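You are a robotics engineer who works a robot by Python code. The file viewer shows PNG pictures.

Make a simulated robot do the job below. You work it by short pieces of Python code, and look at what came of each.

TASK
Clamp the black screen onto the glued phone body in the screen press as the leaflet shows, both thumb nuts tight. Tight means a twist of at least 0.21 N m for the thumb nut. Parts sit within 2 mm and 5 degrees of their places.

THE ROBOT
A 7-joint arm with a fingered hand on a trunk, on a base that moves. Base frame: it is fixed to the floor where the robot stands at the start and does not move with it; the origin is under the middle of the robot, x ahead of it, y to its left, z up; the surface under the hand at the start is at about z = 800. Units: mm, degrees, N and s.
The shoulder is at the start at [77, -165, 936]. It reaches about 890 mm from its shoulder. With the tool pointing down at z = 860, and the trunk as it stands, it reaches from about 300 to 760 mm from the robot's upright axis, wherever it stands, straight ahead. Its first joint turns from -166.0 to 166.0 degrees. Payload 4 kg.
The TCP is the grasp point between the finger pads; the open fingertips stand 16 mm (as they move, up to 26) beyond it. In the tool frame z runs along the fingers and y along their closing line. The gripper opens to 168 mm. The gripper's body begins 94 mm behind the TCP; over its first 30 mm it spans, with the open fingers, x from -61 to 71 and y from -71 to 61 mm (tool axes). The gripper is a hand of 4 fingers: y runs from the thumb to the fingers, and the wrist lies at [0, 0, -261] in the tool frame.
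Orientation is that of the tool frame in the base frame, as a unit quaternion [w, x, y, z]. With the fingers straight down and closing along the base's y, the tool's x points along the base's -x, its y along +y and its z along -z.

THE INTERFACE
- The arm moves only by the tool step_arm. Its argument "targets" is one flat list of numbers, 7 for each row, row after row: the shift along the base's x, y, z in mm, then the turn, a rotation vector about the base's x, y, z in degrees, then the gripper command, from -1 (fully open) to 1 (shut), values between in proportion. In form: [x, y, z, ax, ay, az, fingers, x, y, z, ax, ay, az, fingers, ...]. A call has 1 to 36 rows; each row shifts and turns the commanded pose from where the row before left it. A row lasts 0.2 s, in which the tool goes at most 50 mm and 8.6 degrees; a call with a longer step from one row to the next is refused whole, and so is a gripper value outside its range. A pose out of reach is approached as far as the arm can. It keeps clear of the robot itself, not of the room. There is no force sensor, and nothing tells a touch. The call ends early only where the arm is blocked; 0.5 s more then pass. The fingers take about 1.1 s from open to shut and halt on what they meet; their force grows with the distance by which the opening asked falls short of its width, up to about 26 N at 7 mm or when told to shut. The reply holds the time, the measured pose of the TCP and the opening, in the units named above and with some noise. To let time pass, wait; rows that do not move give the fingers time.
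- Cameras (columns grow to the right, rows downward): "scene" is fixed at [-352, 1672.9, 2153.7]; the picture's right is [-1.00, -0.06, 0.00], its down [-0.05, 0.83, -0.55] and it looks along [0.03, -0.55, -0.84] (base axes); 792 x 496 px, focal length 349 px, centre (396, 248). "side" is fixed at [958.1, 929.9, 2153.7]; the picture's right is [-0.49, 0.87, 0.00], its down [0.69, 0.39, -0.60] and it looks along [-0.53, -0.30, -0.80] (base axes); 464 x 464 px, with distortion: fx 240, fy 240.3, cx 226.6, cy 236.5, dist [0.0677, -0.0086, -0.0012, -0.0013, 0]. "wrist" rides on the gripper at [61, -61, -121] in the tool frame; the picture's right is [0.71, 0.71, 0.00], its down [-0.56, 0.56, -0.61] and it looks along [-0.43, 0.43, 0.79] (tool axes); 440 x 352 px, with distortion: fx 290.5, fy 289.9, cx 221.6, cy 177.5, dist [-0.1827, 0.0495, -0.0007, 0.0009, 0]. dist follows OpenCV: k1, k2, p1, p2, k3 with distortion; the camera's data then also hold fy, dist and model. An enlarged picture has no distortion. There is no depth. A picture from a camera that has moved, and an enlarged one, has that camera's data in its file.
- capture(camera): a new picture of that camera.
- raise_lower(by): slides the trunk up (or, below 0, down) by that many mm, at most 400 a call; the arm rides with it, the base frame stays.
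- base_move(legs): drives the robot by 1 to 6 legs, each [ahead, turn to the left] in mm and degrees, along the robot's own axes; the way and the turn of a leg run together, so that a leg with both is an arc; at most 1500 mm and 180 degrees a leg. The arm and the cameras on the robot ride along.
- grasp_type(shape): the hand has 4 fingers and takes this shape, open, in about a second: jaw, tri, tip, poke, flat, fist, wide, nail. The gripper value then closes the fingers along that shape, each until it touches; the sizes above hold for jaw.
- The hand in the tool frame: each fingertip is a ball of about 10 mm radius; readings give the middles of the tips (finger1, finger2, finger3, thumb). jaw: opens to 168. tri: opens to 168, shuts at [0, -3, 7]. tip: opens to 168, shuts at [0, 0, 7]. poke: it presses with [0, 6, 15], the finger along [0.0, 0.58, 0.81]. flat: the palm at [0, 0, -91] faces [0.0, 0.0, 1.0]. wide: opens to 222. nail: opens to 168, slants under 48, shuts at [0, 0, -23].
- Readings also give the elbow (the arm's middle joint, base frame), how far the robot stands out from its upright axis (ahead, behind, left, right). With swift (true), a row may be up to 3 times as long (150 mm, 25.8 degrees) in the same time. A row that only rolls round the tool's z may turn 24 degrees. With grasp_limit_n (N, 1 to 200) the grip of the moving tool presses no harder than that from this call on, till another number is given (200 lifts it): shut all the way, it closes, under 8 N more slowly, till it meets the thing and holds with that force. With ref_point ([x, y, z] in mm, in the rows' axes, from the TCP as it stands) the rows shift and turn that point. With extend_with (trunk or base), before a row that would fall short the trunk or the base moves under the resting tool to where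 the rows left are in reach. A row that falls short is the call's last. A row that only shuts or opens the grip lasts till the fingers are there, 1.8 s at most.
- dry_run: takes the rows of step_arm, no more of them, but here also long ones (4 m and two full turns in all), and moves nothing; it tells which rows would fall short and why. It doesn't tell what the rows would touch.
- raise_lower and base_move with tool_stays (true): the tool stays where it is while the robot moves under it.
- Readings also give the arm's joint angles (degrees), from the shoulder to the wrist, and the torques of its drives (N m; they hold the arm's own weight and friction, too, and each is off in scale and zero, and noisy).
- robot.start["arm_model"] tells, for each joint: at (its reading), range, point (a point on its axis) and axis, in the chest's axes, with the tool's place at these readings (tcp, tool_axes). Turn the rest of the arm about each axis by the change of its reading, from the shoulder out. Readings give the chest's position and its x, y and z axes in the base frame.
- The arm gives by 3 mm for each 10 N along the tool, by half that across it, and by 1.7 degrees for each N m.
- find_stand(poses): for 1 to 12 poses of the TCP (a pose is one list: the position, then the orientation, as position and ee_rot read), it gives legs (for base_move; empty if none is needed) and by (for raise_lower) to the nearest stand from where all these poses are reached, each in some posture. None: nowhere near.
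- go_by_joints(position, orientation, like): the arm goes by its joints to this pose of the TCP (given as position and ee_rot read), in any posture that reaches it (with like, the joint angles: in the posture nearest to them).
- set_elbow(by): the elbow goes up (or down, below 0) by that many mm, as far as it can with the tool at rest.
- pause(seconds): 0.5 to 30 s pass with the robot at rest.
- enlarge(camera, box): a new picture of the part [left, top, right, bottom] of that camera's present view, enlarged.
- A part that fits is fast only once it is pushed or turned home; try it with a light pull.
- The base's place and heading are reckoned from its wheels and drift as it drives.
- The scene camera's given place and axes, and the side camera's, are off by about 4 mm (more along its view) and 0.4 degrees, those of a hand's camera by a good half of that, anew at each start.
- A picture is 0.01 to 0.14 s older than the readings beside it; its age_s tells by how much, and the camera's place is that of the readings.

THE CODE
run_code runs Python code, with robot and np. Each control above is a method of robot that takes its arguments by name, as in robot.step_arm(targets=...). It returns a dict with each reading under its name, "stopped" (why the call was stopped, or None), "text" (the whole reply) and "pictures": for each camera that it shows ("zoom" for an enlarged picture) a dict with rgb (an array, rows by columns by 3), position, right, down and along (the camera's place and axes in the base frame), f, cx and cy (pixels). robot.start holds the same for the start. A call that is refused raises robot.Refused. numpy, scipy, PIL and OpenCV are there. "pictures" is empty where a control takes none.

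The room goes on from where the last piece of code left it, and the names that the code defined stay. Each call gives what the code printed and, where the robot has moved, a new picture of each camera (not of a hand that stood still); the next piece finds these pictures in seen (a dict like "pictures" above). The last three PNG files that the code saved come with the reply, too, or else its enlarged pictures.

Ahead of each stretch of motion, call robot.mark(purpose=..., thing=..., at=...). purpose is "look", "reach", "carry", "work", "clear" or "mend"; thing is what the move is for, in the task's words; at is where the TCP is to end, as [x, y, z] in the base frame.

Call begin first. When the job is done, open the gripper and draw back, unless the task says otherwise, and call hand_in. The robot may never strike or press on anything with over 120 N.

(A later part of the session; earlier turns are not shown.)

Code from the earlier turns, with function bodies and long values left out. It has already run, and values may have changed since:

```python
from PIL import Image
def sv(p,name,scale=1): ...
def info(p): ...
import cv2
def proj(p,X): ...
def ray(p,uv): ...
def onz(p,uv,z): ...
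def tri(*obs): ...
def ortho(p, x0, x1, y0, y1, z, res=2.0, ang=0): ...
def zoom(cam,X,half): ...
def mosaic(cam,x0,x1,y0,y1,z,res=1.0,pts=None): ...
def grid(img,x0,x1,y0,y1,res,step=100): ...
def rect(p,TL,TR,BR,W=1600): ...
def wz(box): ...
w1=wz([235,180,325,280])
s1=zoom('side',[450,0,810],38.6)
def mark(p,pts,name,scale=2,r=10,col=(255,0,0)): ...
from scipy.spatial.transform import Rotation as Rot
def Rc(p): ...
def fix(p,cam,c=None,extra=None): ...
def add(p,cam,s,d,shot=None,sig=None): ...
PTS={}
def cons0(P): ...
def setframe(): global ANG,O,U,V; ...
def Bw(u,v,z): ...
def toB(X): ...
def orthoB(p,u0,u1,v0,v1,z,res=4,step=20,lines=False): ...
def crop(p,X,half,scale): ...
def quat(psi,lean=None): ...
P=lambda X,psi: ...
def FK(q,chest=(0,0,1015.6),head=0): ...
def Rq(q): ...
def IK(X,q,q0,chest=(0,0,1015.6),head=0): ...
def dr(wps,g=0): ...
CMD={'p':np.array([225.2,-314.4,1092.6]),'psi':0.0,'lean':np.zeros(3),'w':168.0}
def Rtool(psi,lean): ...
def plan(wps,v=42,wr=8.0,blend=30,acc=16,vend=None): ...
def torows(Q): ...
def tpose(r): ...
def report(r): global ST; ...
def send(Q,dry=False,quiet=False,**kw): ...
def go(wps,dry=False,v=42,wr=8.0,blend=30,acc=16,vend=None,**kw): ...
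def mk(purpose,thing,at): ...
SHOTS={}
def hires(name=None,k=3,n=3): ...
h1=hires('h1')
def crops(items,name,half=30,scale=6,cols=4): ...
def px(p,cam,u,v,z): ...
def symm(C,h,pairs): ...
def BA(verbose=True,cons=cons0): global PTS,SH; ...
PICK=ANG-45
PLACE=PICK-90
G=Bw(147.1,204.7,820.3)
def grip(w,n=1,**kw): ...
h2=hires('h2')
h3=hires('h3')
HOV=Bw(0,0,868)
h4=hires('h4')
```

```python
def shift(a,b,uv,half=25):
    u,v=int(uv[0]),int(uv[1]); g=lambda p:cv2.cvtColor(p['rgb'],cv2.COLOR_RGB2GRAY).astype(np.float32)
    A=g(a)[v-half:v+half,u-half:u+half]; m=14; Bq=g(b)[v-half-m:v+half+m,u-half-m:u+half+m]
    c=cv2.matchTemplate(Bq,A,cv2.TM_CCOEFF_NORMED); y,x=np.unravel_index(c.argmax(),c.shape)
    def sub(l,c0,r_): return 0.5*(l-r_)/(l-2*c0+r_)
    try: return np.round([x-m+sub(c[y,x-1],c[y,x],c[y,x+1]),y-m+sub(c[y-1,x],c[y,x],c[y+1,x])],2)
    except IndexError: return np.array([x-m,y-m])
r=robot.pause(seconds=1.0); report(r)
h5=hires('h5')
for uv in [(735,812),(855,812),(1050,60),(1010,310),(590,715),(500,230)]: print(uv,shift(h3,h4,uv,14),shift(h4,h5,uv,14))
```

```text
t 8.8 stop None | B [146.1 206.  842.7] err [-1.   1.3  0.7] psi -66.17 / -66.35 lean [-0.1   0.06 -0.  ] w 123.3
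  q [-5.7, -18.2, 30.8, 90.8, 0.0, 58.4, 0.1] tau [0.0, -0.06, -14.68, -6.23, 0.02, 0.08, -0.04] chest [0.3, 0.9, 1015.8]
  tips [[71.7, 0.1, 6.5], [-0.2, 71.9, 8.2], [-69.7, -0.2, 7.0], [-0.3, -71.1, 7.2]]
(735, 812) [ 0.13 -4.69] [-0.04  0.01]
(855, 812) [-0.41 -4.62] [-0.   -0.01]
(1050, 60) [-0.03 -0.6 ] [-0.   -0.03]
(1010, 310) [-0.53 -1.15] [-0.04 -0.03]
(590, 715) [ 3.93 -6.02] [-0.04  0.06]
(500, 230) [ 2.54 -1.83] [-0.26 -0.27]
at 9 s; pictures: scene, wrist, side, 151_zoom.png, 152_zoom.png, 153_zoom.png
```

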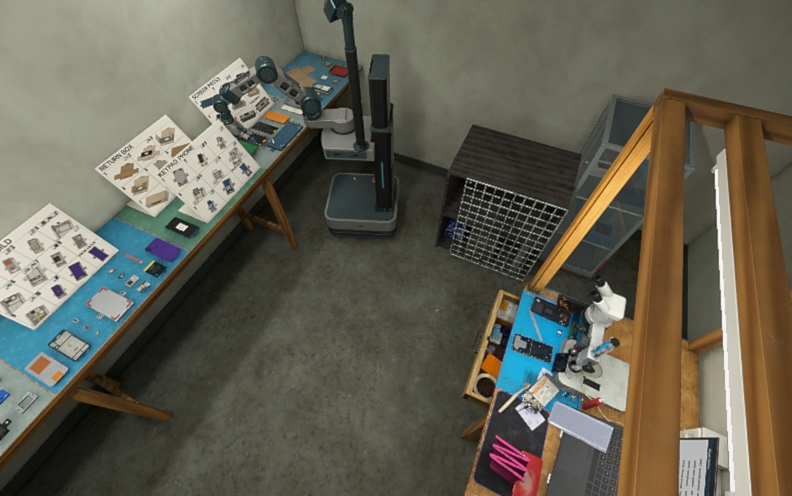

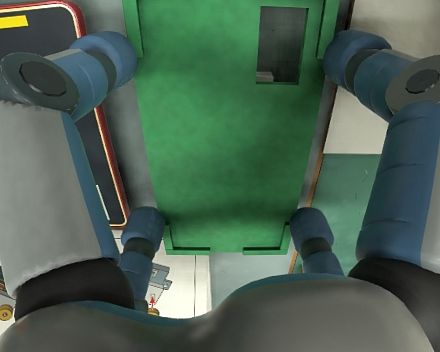

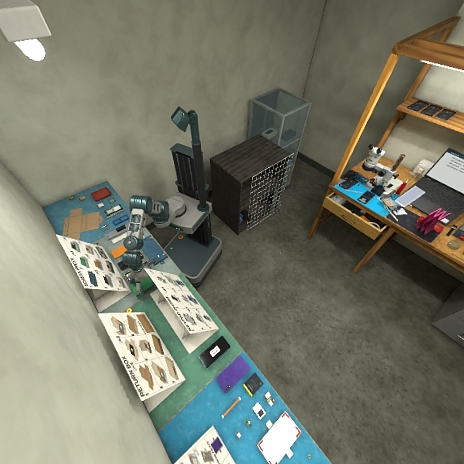

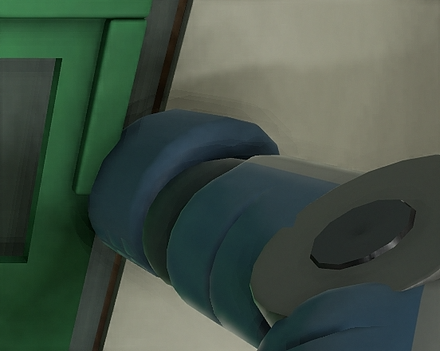

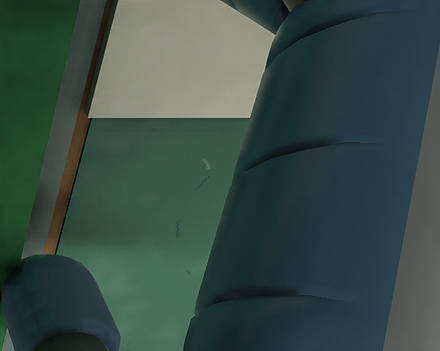

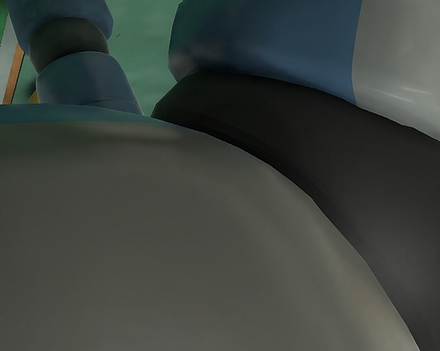

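```python
HOV=Bw(0,0,862)
mk('carry','green nest',HOV)
wps=[dict(p=Bw(143,180,880),blend=30),dict(p=Bw(110,120,892),psi=PICK-12,blend=40),dict(p=Bw(0,0,892),psi=PLACE,blend=14),dict(p=HOV)]
go(wps,dry=True)
r=go(wps,v=36,acc=10,vend=7)
h6=hires('h6'); sv(h6,'h6.png')
```

```text
15 rows every row is in reach
fingertips at the last pose, as now bent (base frame): [[471.0, 81.0, 856.0], [434.0, -14.0, 856.0], [341.0, 24.0, 856.0], [377.0, 117.0, 856.0]]
t 12.6 stop None | B [ 8.000e-01 -2.700e+00  8.629e+02] err [ 0.8 -2.7  0.9] psi -156.23 / -156.35 lean [-0.11 -0.02 -0.  ] w 124.4
  q [11.4, -36.2, -17.3, 146.6, 0.2, 50.7, 90.9] tau [0.2, 0.45, -4.33, -6.07, -0.09, 0.07, -0.08] chest [0.3, 0.5, 1015.9]
  tips [[70.4, -0.2, 6.7], [-0.4, 70.6, 6.4], [-69.7, -0.2, 7.0], [-0.3, -71.1, 7.2]]
at 13 s; pictures: scene, wrist, side, h6.png
```

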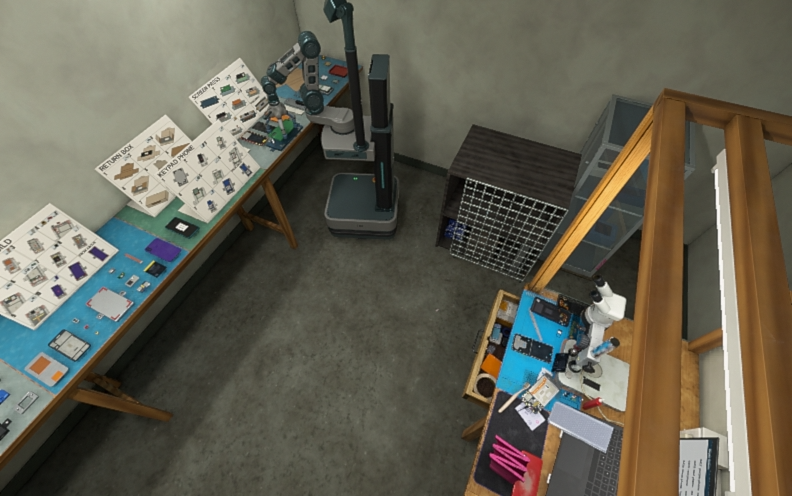

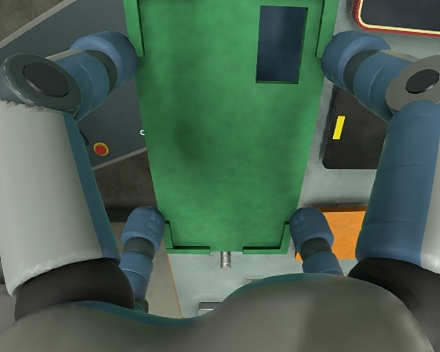

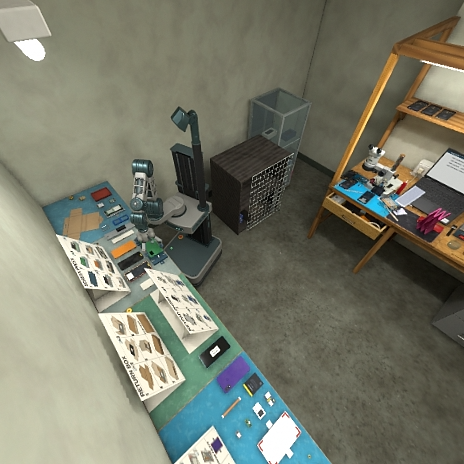

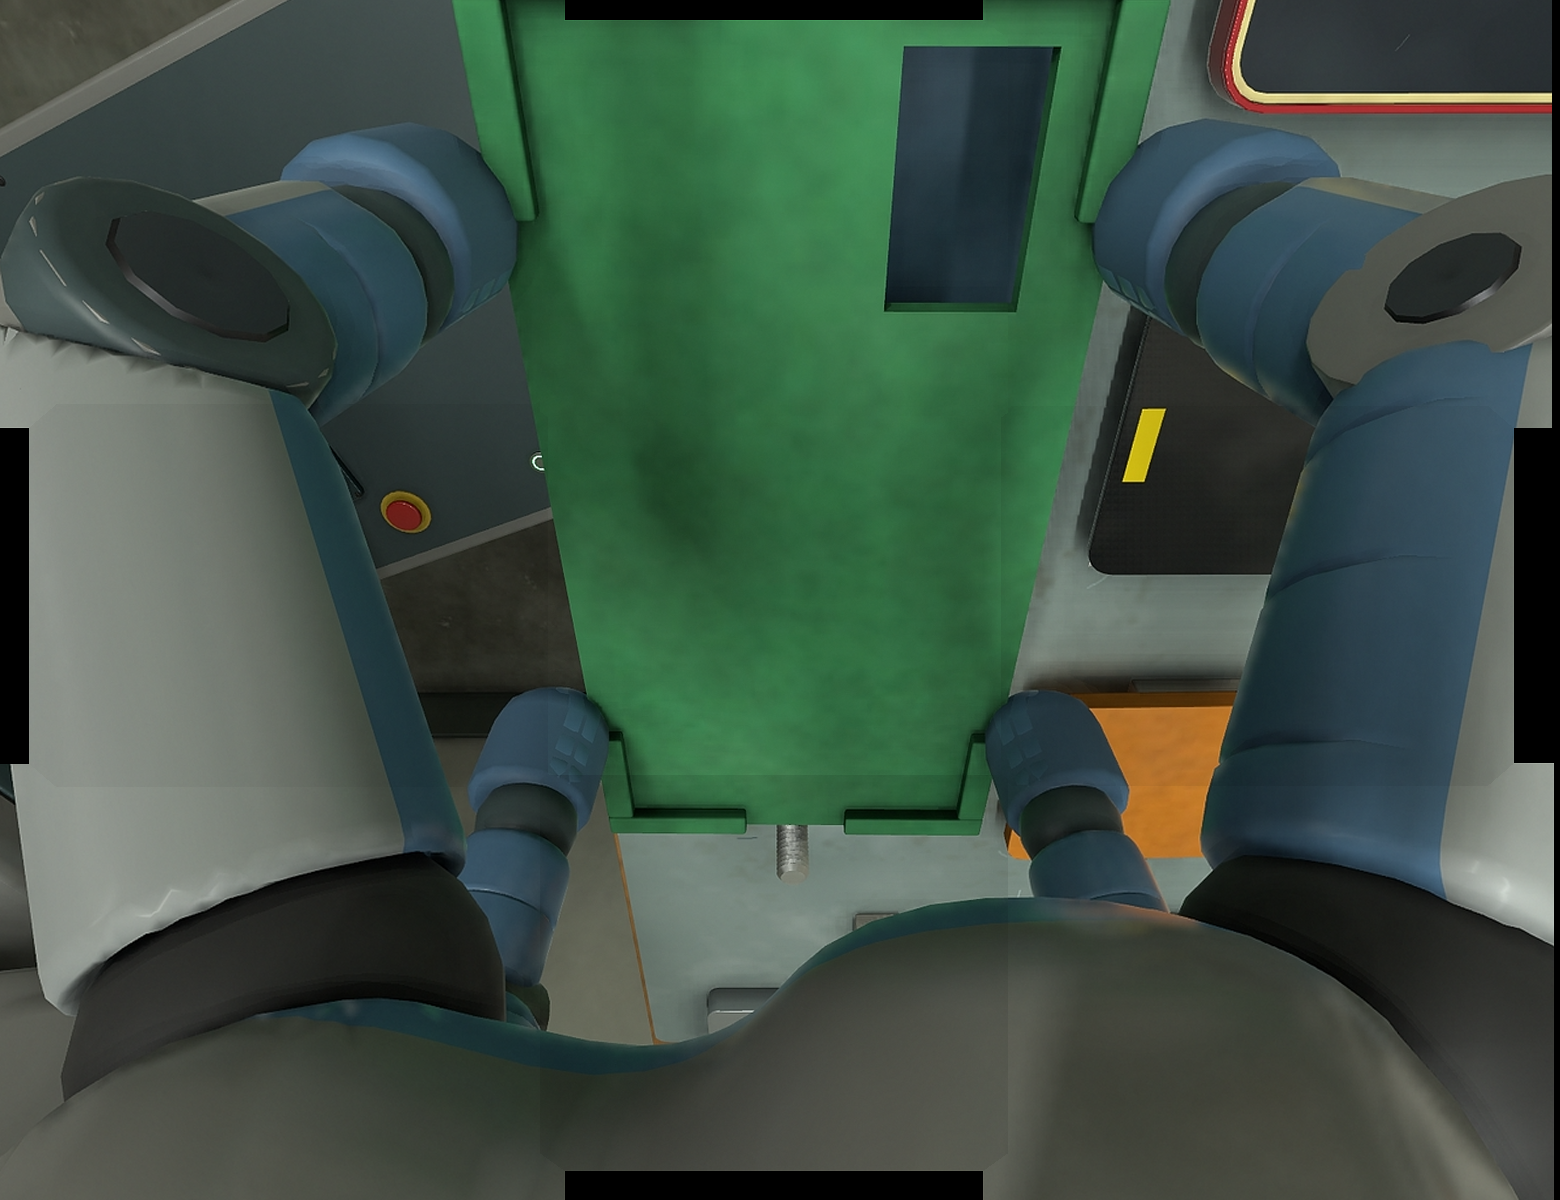

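```python
MOUNT=np.array([60.6,-60.6,-122.0])
RM=np.array([[np.sqrt(.5),np.sqrt(.5),0],[-.5574,.5574,-.6153],[-.4351,.4351,.7883]]).T
def toolpose(h):
    R=Rc(h)@np.linalg.inv(RM); return np.array(h['position'])-R@MOUNT,R
for n,h in SHOTS.items():
    p,R=toolpose(h); D=Rot.from_matrix(R)*Rtool(h['cmd']['psi'],h['cmd']['lean']).inv()
    print(n,'cam-cmd',(toB(p)-toB(h['cmd']['p'])).round(2),'read-cmd',(toB(h['tcp'])-toB(h['cmd']['p'])).round(2),np.degrees(D.as_rotvec()).round(2))
st=wz([205,240,245,275])
ft=dict(nFR=(610,832.5),nFL=(979.5,834.5),nw1=(884.5,311.5),nw2=(1017,311.5),nw3=(904,46.5),nw4=(1061.5,47),gR=(745.5,833),gL=(845,833.5))
crops([(h6,uv,k) for k,uv in ft.items()]+[(h6,(792,875),'stud'),(h6,(1144,445),'yt'),(h6,(853,914),'w')],'cr.png',half=24,scale=8)
sv(st,'st.png',2)
sa=zoom('side',Bw(0,0,830),38.6); ca=zoom('scene',Bw(0,0,830),41.3)
o=Image.new('RGB',(1600,800)); o.paste(crop(fix(sa,'side'),Bw(0,0,830),133,3)[0],(0,0)); o.paste(crop(fix(ca,'scene'),Bw(0,0,830),133,3)[0],(800,0)); o.save('fx.png')
```

```text
h1 cam-cmd [-0.47 -0.39 -0.7 ] read-cmd [-0.24  0.59 -0.2 ] [-0.01  0.15  0.17]
h2 cam-cmd [-0.65  0.13  0.29] read-cmd [-0.2   0.29  1.  ] [0.1  0.04 0.01]
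h3 cam-cmd [-0.61  0.02  0.83] read-cmd [-1.32  0.39  1.6 ] [0.13 0.   0.02]
h4 cam-cmd [-0.68 -0.15  0.35] read-cmd [-0.98  1.17  0.8 ] [0.01 0.03 0.09]
h5 cam-cmd [-0.76 -0.17  0.35] read-cmd [-1.01  1.26  0.7 ] [0.01 0.03 0.1 ]
h6 cam-cmd [-0.29 -0.88 -0.63] read-cmd [ 0.77 -2.66  0.9 ] [-0.07 -0.06  0.16]
at 13 s; pictures: cr.png, st.png, fx.png
```

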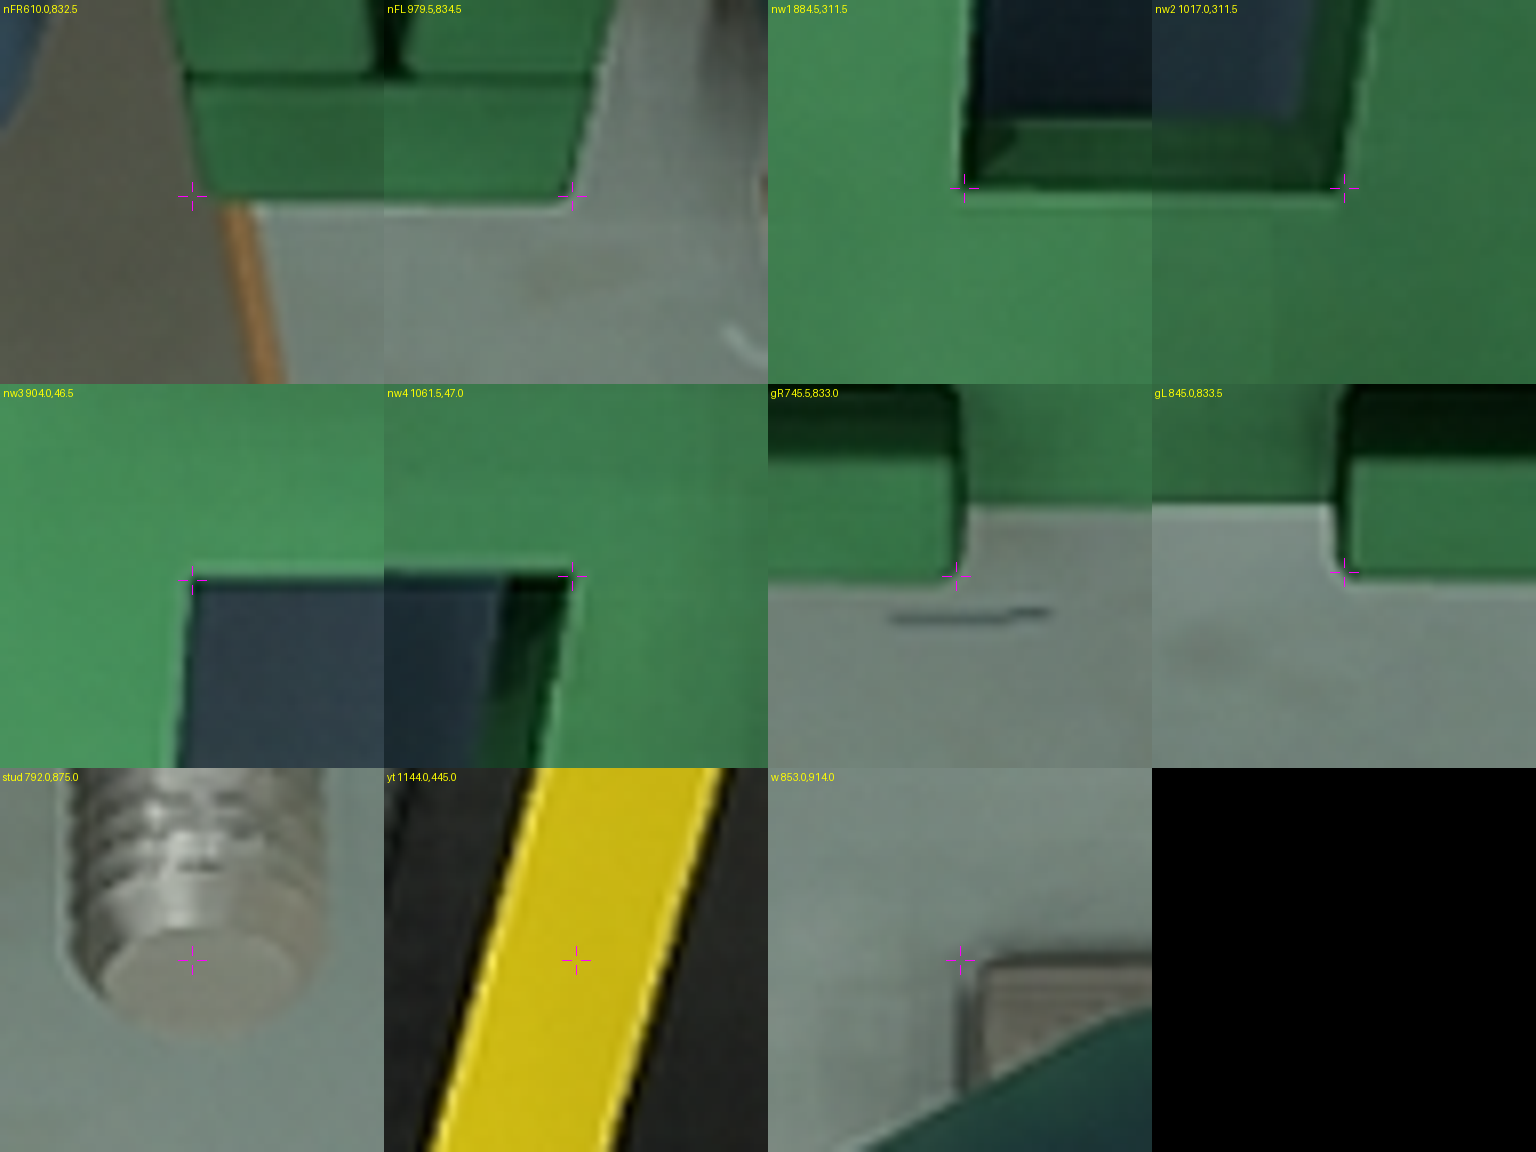

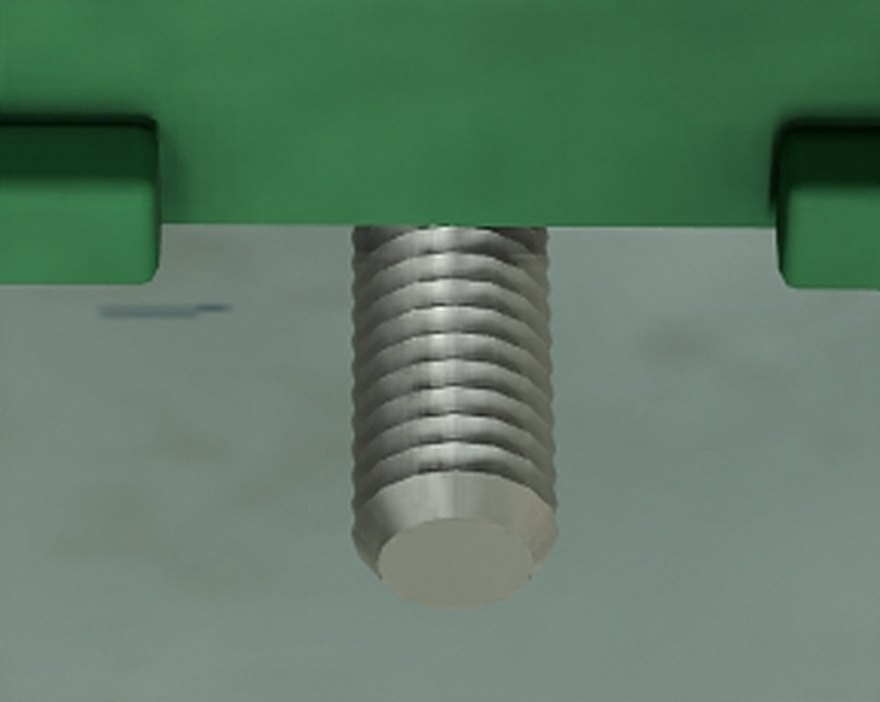

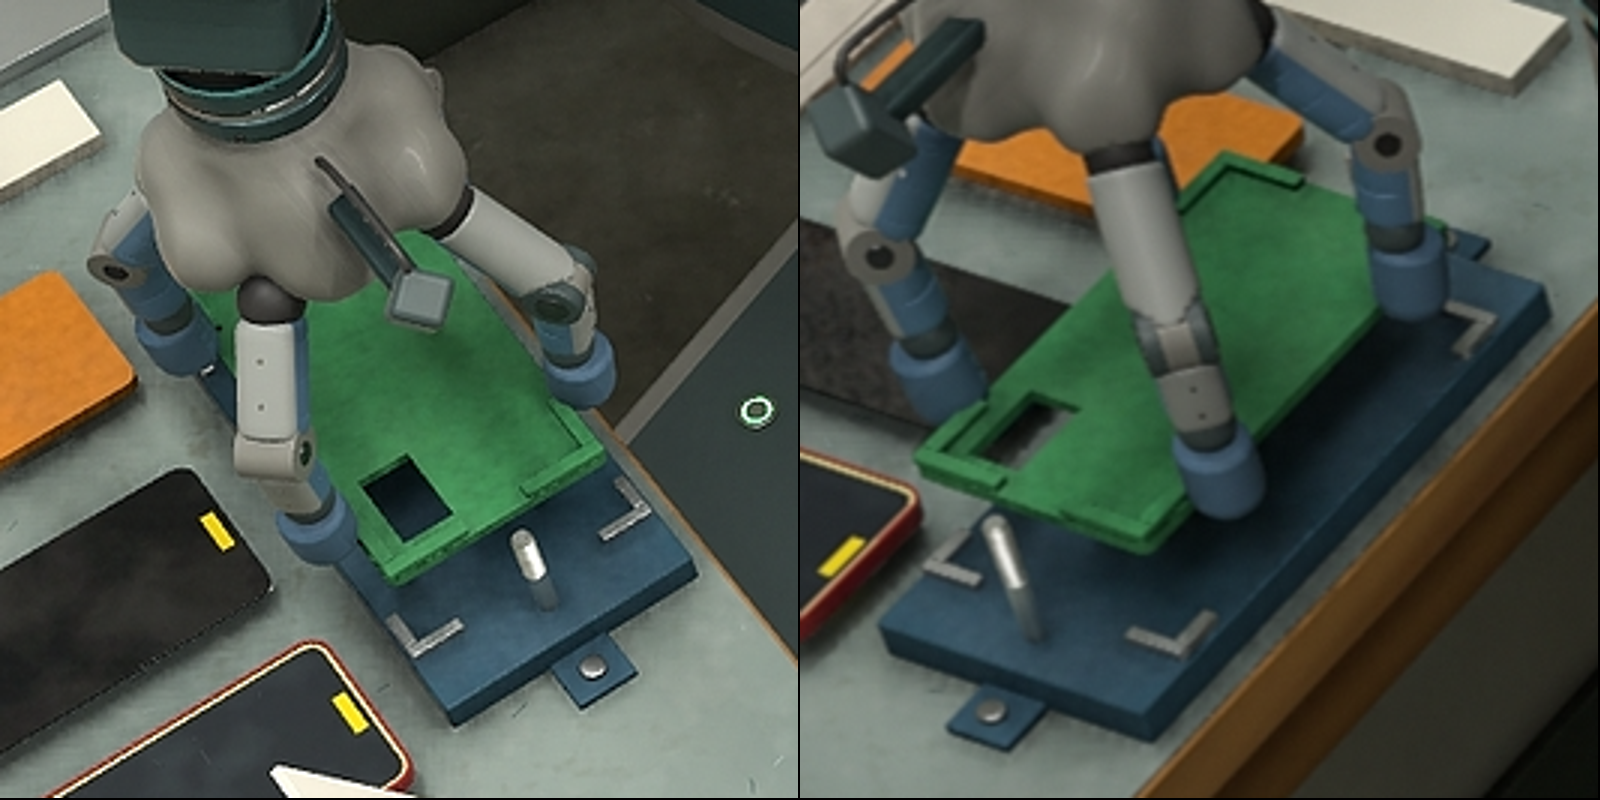

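```python
add(h6,'wrist',1,dict(studR=(793.2,877.5),ytS=(1144,445.3)),shot=6,sig=0.8)
BA(); setframe(); print(O,ANG)
for k in ['bLF','bRN','studL','studR','kSt','nFL','nFR','nw1','w1','sq2','ytB','ytS','holeN','spk']: print(k,toB(PTS[k]).round(1))
def edgefit(p,A,B,n=25,rng=6,sign=0,chan=None):
    """sub-pixel points of the strongest edge near the pixel segment A-B"""
    img=p['rgb'].astype(np.float32); A=np.array(A,float);B=np.array(B,float); d=(B-A)/np.linalg.norm(B-A); nn=np.array([-d[1],d[0]])
    out=[]; s=np.arange(-rng,rng+.01,.25)
    for t in np.linspace(0,1,n):
        c=A+t*(B-A); prof=0
        for o in(-2,-1,0,1,2):
            xy=(c+o*d+s[:,None]*nn-.5).astype(np.float32)
            prof=prof+cv2.remap(img,xy[None,:,0],xy[None,:,1],cv2.INTER_LINEAR)[0]
        g=np.gradient(prof,axis=0)
        g=np.linalg.norm(g,axis=1) if chan is None else sign*(g@np.array(chan,float))
        g=np.convolve(g,np.hanning(7),'same'); out.append(c+s[g.argmax()]*nn)
    return np.array(out)
def lineB(p,cam,A,B,z,**kw):
    q=fix(p,cam); P=np.array([toB(onz(q,uv,z)) for uv in edgefit(p,A,B,**kw)])
    ax=0 if np.ptp(P[:,0])>np.ptp(P[:,1]) else 1
    m=np.ones(len(P),bool)
    for _ in range(3):
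        c=np.polyfit(P[m,ax],P[m,1-ax],1); e=P[:,1-ax]-np.polyval(c,P[:,ax]); m=abs(e)<=max(2*np.std(e[m]),.05)
    return ax,c,np.std(e[m]),P[:,ax].mean()
def showline(n,L): ax,c,s,m=L; print(n,'uv'[1-ax],'=',round(np.polyval(c,m),2),'at','uv'[ax],round(m,1),'slope deg',round(np.degrees(np.arctan(c[0])),2),'sd',round(s,2))
print('rest')
showline('R',lineB(h2,'wrist',(512,320),(580,680),811)); showline('L',lineB(h2,'wrist',(1101,320),(1016,680),811))
showline('far',lineB(h2,'wrist',(752,834),(840,834),811)); showline('win',lineB(h2,'wrist',(910,51),(1040,51),811))
for z in (850.5,851.5):
    print('held',z)
    showline('R',lineB(h6,'wrist',(520,330),(582,670),z)); showline('L',lineB(h6,'wrist',(1093,330),(1015,670),z))
    showline('far',lineB(h6,'wrist',(752,824),(840,825),z)); showline('win',lineB(h6,'wrist',(910,46),(1030,47),z))
print('tool',toB(toolpose(h6)[0]).round(2))
orthoB(fix(w1,'wrist'),-70,70,-130,130,814,6,10).save('o1.png')
orthoB(fix(s1,'side'),-70,70,-130,130,814,6,10).save('o2.png')
```

```text
rms 0.5186931070542684
scene [-0.46 -1.07 -0.52 -0.14 -0.24  0.1 ]
side [0.53 1.38 3.55 0.07 0.12 0.04]
wrist [-3.48 -0.69  3.07  0.16  0.1   0.18]
shot 0 [-0.11 -0.02 -0.07 -0.01  0.01  0.03]
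shot 1 [ 0.19  0.15  0.03  0.01 -0.03 -0.02]
shot 2 [-0.12 -0.07 -0.04 -0.    0.02  0.02]
shot 6 [ 0.04 -0.09  0.05 -0.01 -0.01 -0.01]
[405.69014874  51.75306372   0.        ] -21.34461726436941
bLF [ 49.4 114.4 810.9]
bRN [ -50.4 -114.6  810.9]
studL [ -0.   98.7 855.7]
studR [  0.  -98.7 855.7]
kSt [166.  269.6 801.5]
nFL [232.1 248.5 813.4]
nFR [231.1 161.3 814. ]
nw1 [107.5 216.4 814.1]
w1 [  25.3 -242.6  806. ]
sq2 [183.7 116.7 812.6]
ytB [ 77.1  94.8 813.3]
ytS [ 77.4  -7.7 808.3]
holeN [ -17.3 -289.2  807.9]
spk [ 89.2 228.2 801.8]
rest
R v = 160.88 at u 142.2 slope deg 0.02 sd 0.02
L v = 248.9 at u 142.4 slope deg -0.1 sd 0.03
far u = 232.28 at v 205.1 slope deg 1.16 sd 0.05
win u = 74.7 at v 226.0 slope deg 0.09 sd 0.03
held 850.5
R u = -43.29 at v 2.5 slope deg -0.1 sd 0.02
L u = 44.18 at v 2.4 slope deg 0.09 sd 0.02
far v = -85.22 at u 0.6 slope deg -0.85 sd 0.07
win v = 71.05 at u 20.6 slope deg 0.02 sd 0.01
held 851.5
R u = -42.99 at v 3.1 slope deg -0.1 sd 0.02
L u = 43.81 at v 3.1 slope deg 0.09 sd 0.02
far v = -83.93 at u 0.5 slope deg -0.85 sd 0.07
win v = 71.15 at u 20.4 slope deg 0.02 sd 0.01
tool [-2.1000e-01 -1.1700e+00  8.6137e+02]
at 13 s; pictures: o1.png, o2.png
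```

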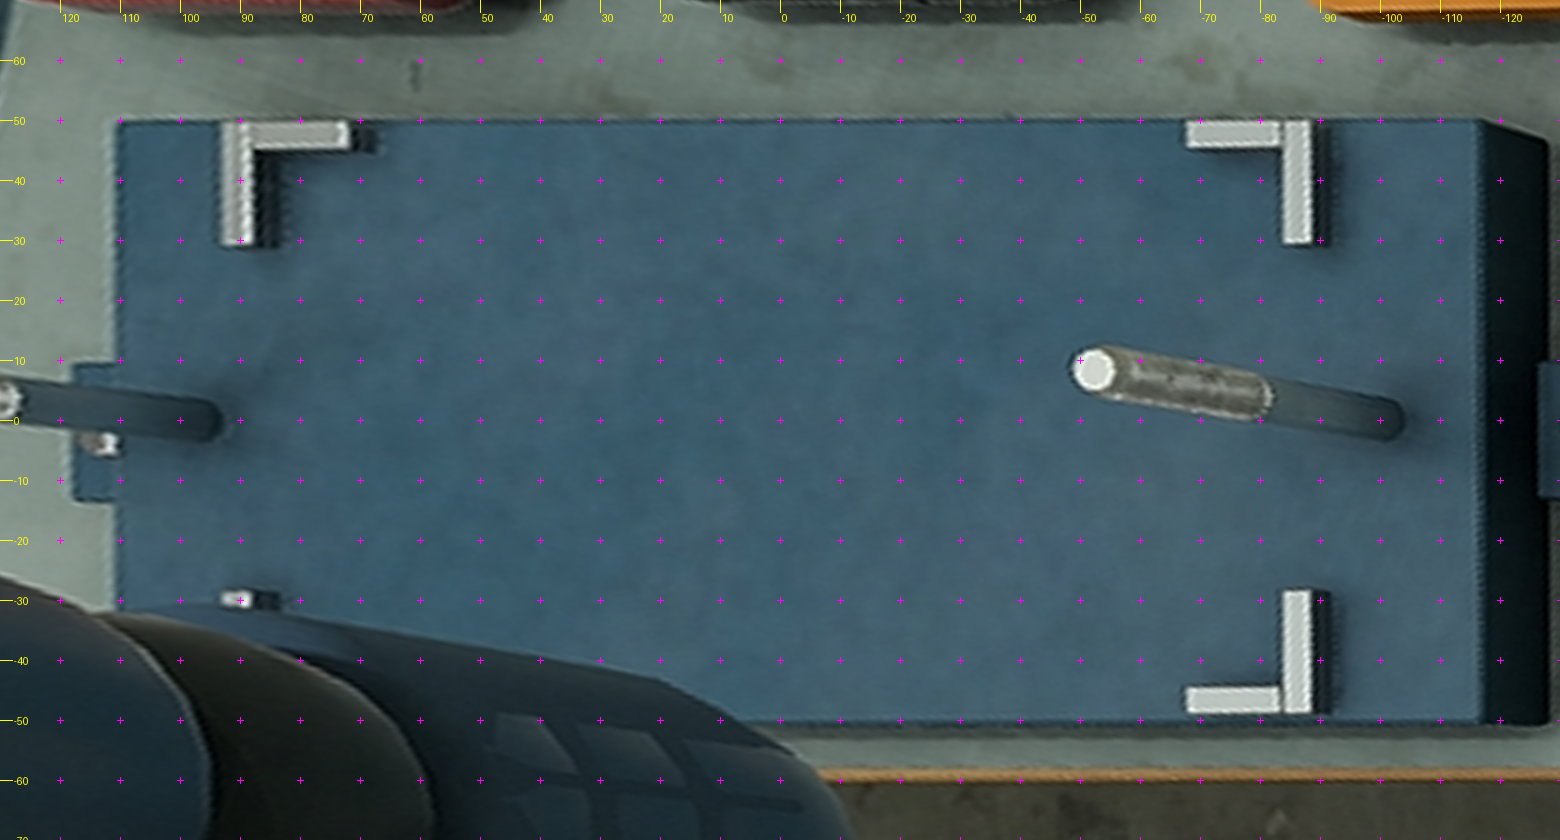

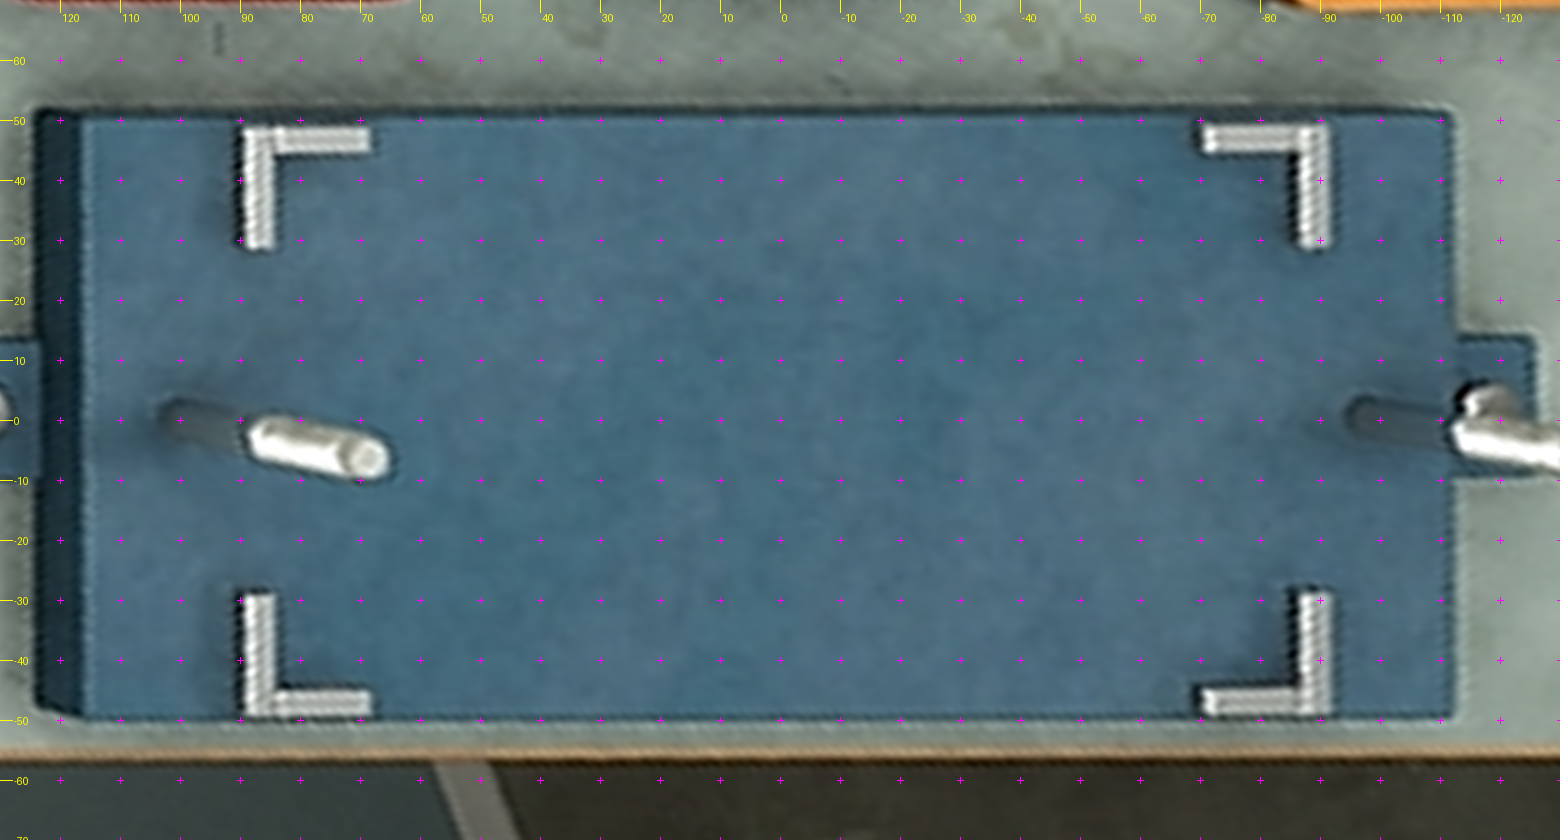

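```python
T=CMD['p']+(-0.45)*U+1.4*V; T[2]=828
mk('carry','green nest',T)
r=go([dict(p=T+[0,0,7])],v=14,acc=8,vend=5)
h7=hires('h7'); sv(h7,'h7.png')
tp=toB(toolpose(h7)[0]); print('tool',tp.round(2)); z=tp[2]-10.5
showline('R',lineB(h7,'wrist',(520,330),(582,670),z)); showline('L',lineB(h7,'wrist',(1093,330),(1015,670),z))
showline('far',lineB(h7,'wrist',(752,824),(840,825),z)); showline('win',lineB(h7,'wrist',(910,46),(1030,47),z))
def fixed(X,half=133,scale=3,name='fx.png'):
    global sa,ca
    sa=zoom('side',X,38.6); ca=zoom('scene',X,41.3); S=2*half*scale
    o=Image.new('RGB',(2*S,S)); o.paste(crop(fix(sa,'side'),X,half,scale)[0],(0,0)); o.paste(crop(fix(ca,'scene'),X,half,scale)[0],(S,0)); o.save(name)
fixed(Bw(0,0,820))
```

```text
t 13.9 stop None | B [7.000e-01 1.800e+00 8.346e+02] err [ 1.1  0.7 -0.4] psi -156.23 / -156.35 lean [-0.11 -0.02 -0.  ] w 125.8
  q [16.4, -44.8, -9.7, 146.8, 0.1, 43.0, 94.5] tau [-0.33, 0.14, -5.71, -5.28, -0.02, 0.05, -0.05] chest [0.4, 1.1, 1015.5]
  tips [[70.4, -0.2, 6.7], [-0.4, 70.6, 6.4], [-71.5, 0.0, 7.2], [-0.3, -71.1, 7.2]]
tool [7.9000e-01 3.1800e+00 8.3359e+02]
R u = -42.07 at v 7.2 slope deg -0.22 sd 0.02
L u = 44.86 at v 7.1 slope deg 0.19 sd 0.02
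far v = -79.29 at u 1.5 slope deg -1.23 sd 0.04
win v = 75.45 at u 21.6 slope deg 0.02 sd 0.01
at 14 s; pictures: scene, wrist, side, h7.png, fx.png
```

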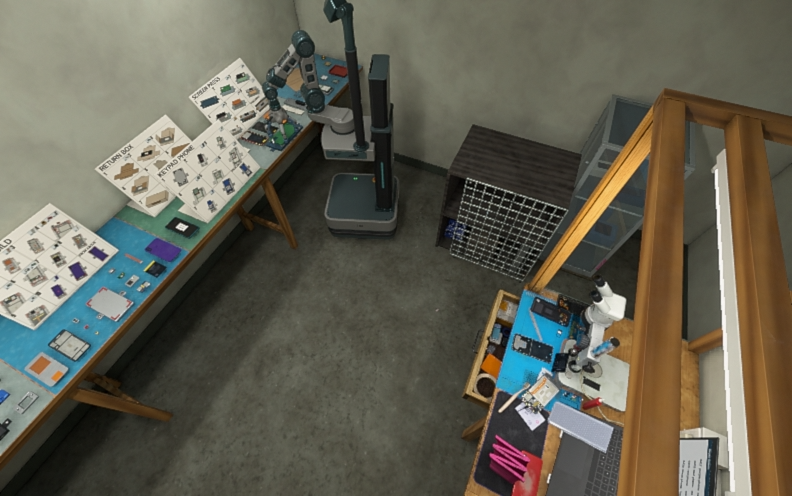

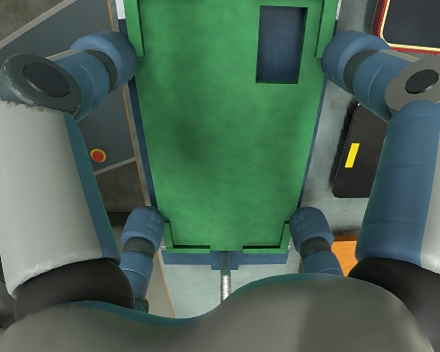

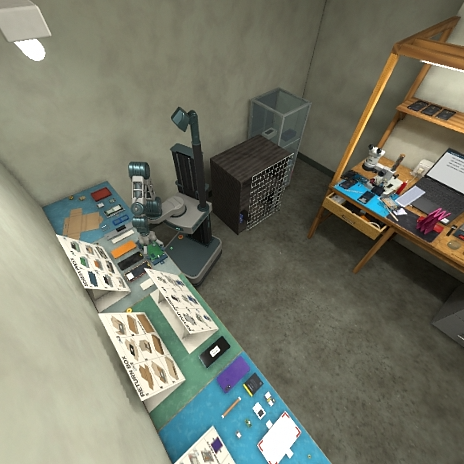

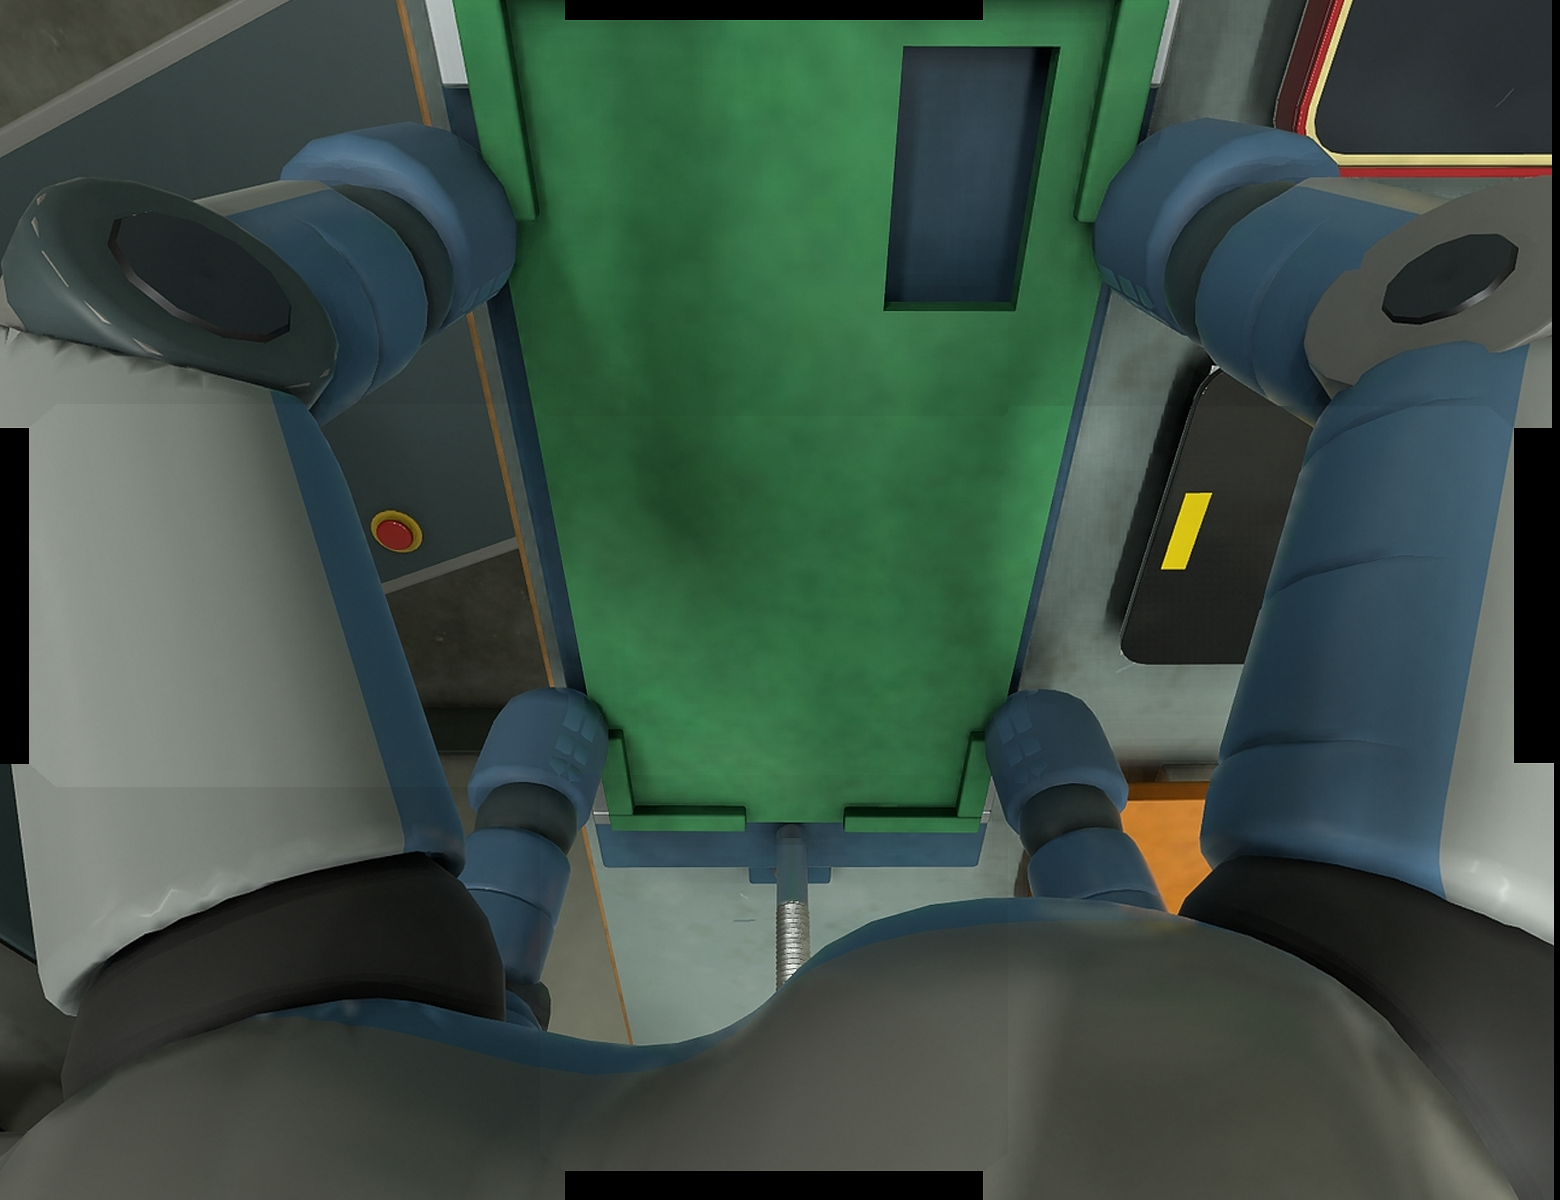

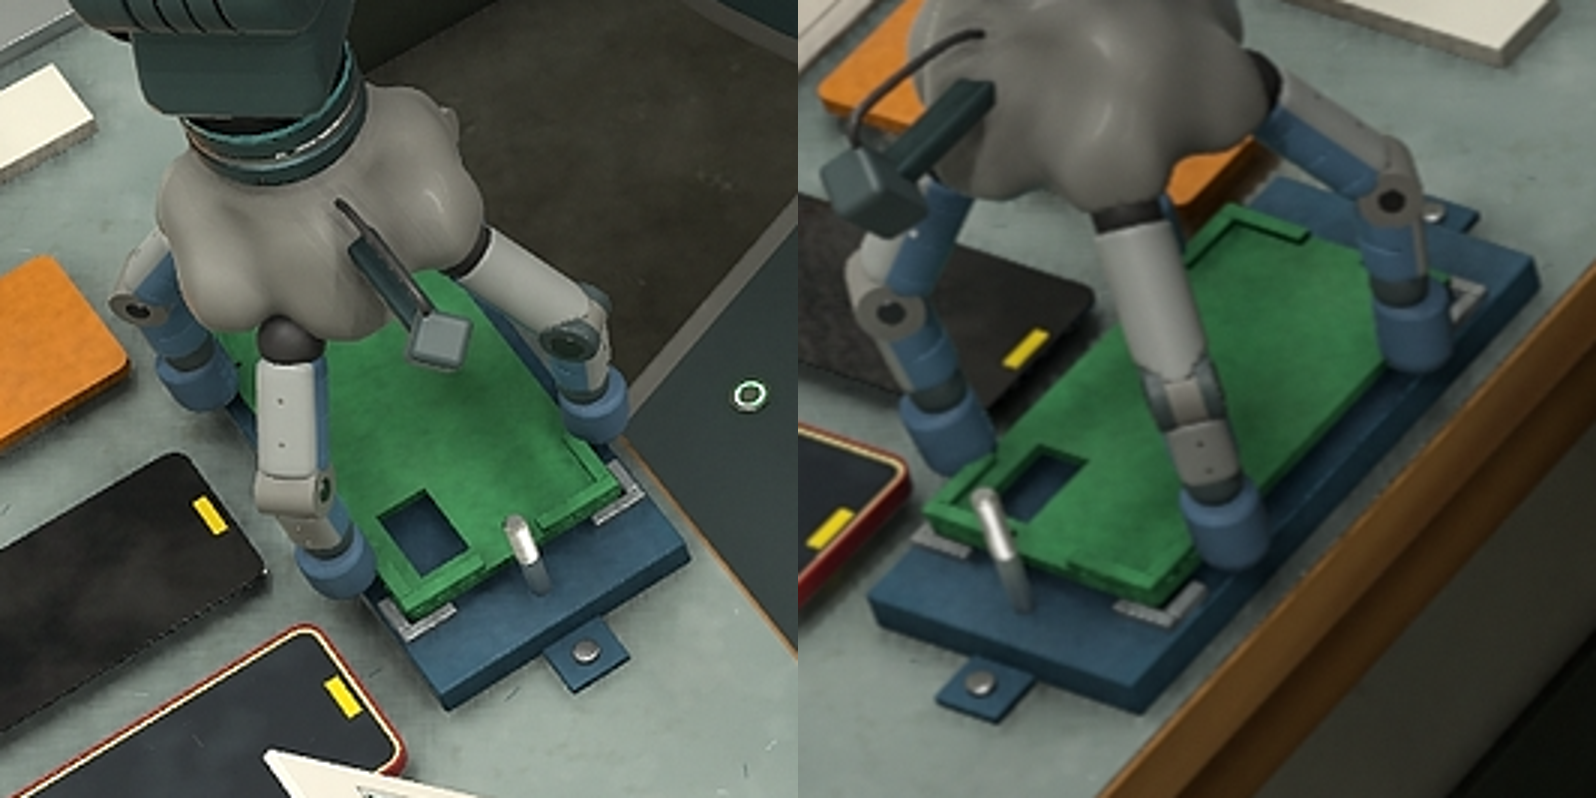

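```python
def pressref(h,segs):
    for n,A,B,z in segs: showline(n,lineB(h,'wrist',A,B,z,rng=4))
pressref(h7,[('base near',(494,340),(563,670),810.9),('base far',(1097,330),(1023,670),810.9),('base end',(612,866),(740,866),810.9),('base end2',(840,866),(970,866),810.9),('brk near end',(446,84),(464,84),815.5),('brk near out',(427,5),(441,78),815.5),('brk far out',(1178,5),(1164,78),815.5)])
print(toB(onz(fix(h7,'wrist'),(1186.5,531),808.3)),toB(PTS['ytS']))
```

```text
base near u = -50.0 at v -1.4 slope deg -0.15 sd 0.02
base far u = 51.38 at v -0.6 slope deg 0.0 sd 0.07
base end v = -113.7 at u -30.2 slope deg -0.33 sd 0.01
base end2 v = -114.11 at u 31.8 slope deg -0.39 sd 0.0
brk near end v = 70.34 at u -46.8 slope deg -1.97 sd 0.02
brk near out u = -48.48 at v 75.2 slope deg -0.4 sd 0.01
brk far out u = 49.69 at v 75.3 slope deg 0.14 sd 0.02
[ 78.4779058  -7.4337135 808.3      ] [ 77.42107832  -7.74332141 808.25857356]
at 14 s; pictures: none, as the robot has not moved
```

```python
def seg(h,a,b,z,cam='wrist'): return proj(fix(h,cam),[Bw(*a,z),Bw(*b,z)])
def meas(h,a,b,z,rng=8,**kw):
    A,B_=seg(h,a,b,z); L=lineB(h,'wrist',A,B_,z,rng=rng,**kw); ax,c,s,m=L
    return np.polyval(c,m),np.degrees(np.arctan(c[0])),s
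def nestoff(h):
    tp=toB(toolpose(h)[0]); z=tp[2]-10.8
    L=[lineB(h,'wrist',*x,z,rng=5) for x in [((520,330),(582,670)),((1093,330),(1015,670)),((910,46),(1030,47))]]
    val=[np.polyval(c,m) for ax,c,s,m in L]
    e=meas(h,(-45,-114.3),(-18,-114.3),810.9,5); k=meas(h,(-48.3,70),(-45.8,70),815.5,12)
    yt=h['rgb'].astype(int); m=(yt[...,0]>150)&(yt[...,1]>130)&(yt[...,2]<70); m[:,:1100]=False; m[640:]=False
    ys,xs=np.nonzero(m); d=toB(onz(fix(h,'wrist'),(xs.mean()+.5,ys.mean()+.5),808.3))-toB(PTS['ytS'])
    print('tool',tp.round(2),'nest',round((val[0]+val[1])/2,2),round(val[2]-72.5,2),'base end',np.round(e,2),'brk',np.round(k,2),'tab',d.round(2))
    return np.array([(val[0]+val[1])/2-(d[0]-0.4),val[2]-72.5-(d[1]+0.2)])
print(nestoff(h7))
r=go([dict(p=CMD['p']-0.75*U-2.4*V)],v=6,acc=4,vend=4)
h8=hires('h8'); off=nestoff(h8); print(off); sv(h8,'h8.png')
```

```text
tool [7.9000e-01 3.1800e+00 8.3359e+02] nest 1.4 2.92 base end [-1.1373e+02 -2.7000e-01  4.0000e-02] brk [ 7.034e+01 -2.060e+00  2.000e-02] tab [0.97 0.41 0.04]
[0.83260272 2.30593691]
t 14.6 stop None | B [ -0.9  -0.9 835.5] err [0.2 0.3 0.5] psi -156.23 / -156.35 lean [-0.09 -0.14 -0.  ] w 123.1
  q [16.6, -44.9, -10.5, 147.4, 0.1, 43.1, 94.4] tau [0.19, -0.14, -5.16, -5.26, -0.01, 0.09, -0.05] chest [0.2, 0.8, 1015.5]
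  tips [[70.4, -0.2, 6.7], [-0.4, 70.6, 6.4], [-69.8, 0.6, 6.8], [-0.5, -70.4, 7.3]]
tool [ -1.98  -1.97 833.84] nest -1.29 -2.27 base end [-1.1574e+02 -3.2000e-01  4.0000e-02] brk [-46.98  13.24   0.75] tab [-0.24 -1.5   0.04]
[-0.64771252 -0.97176413]
at 15 s; pictures: scene, wrist, side, h8.png
```

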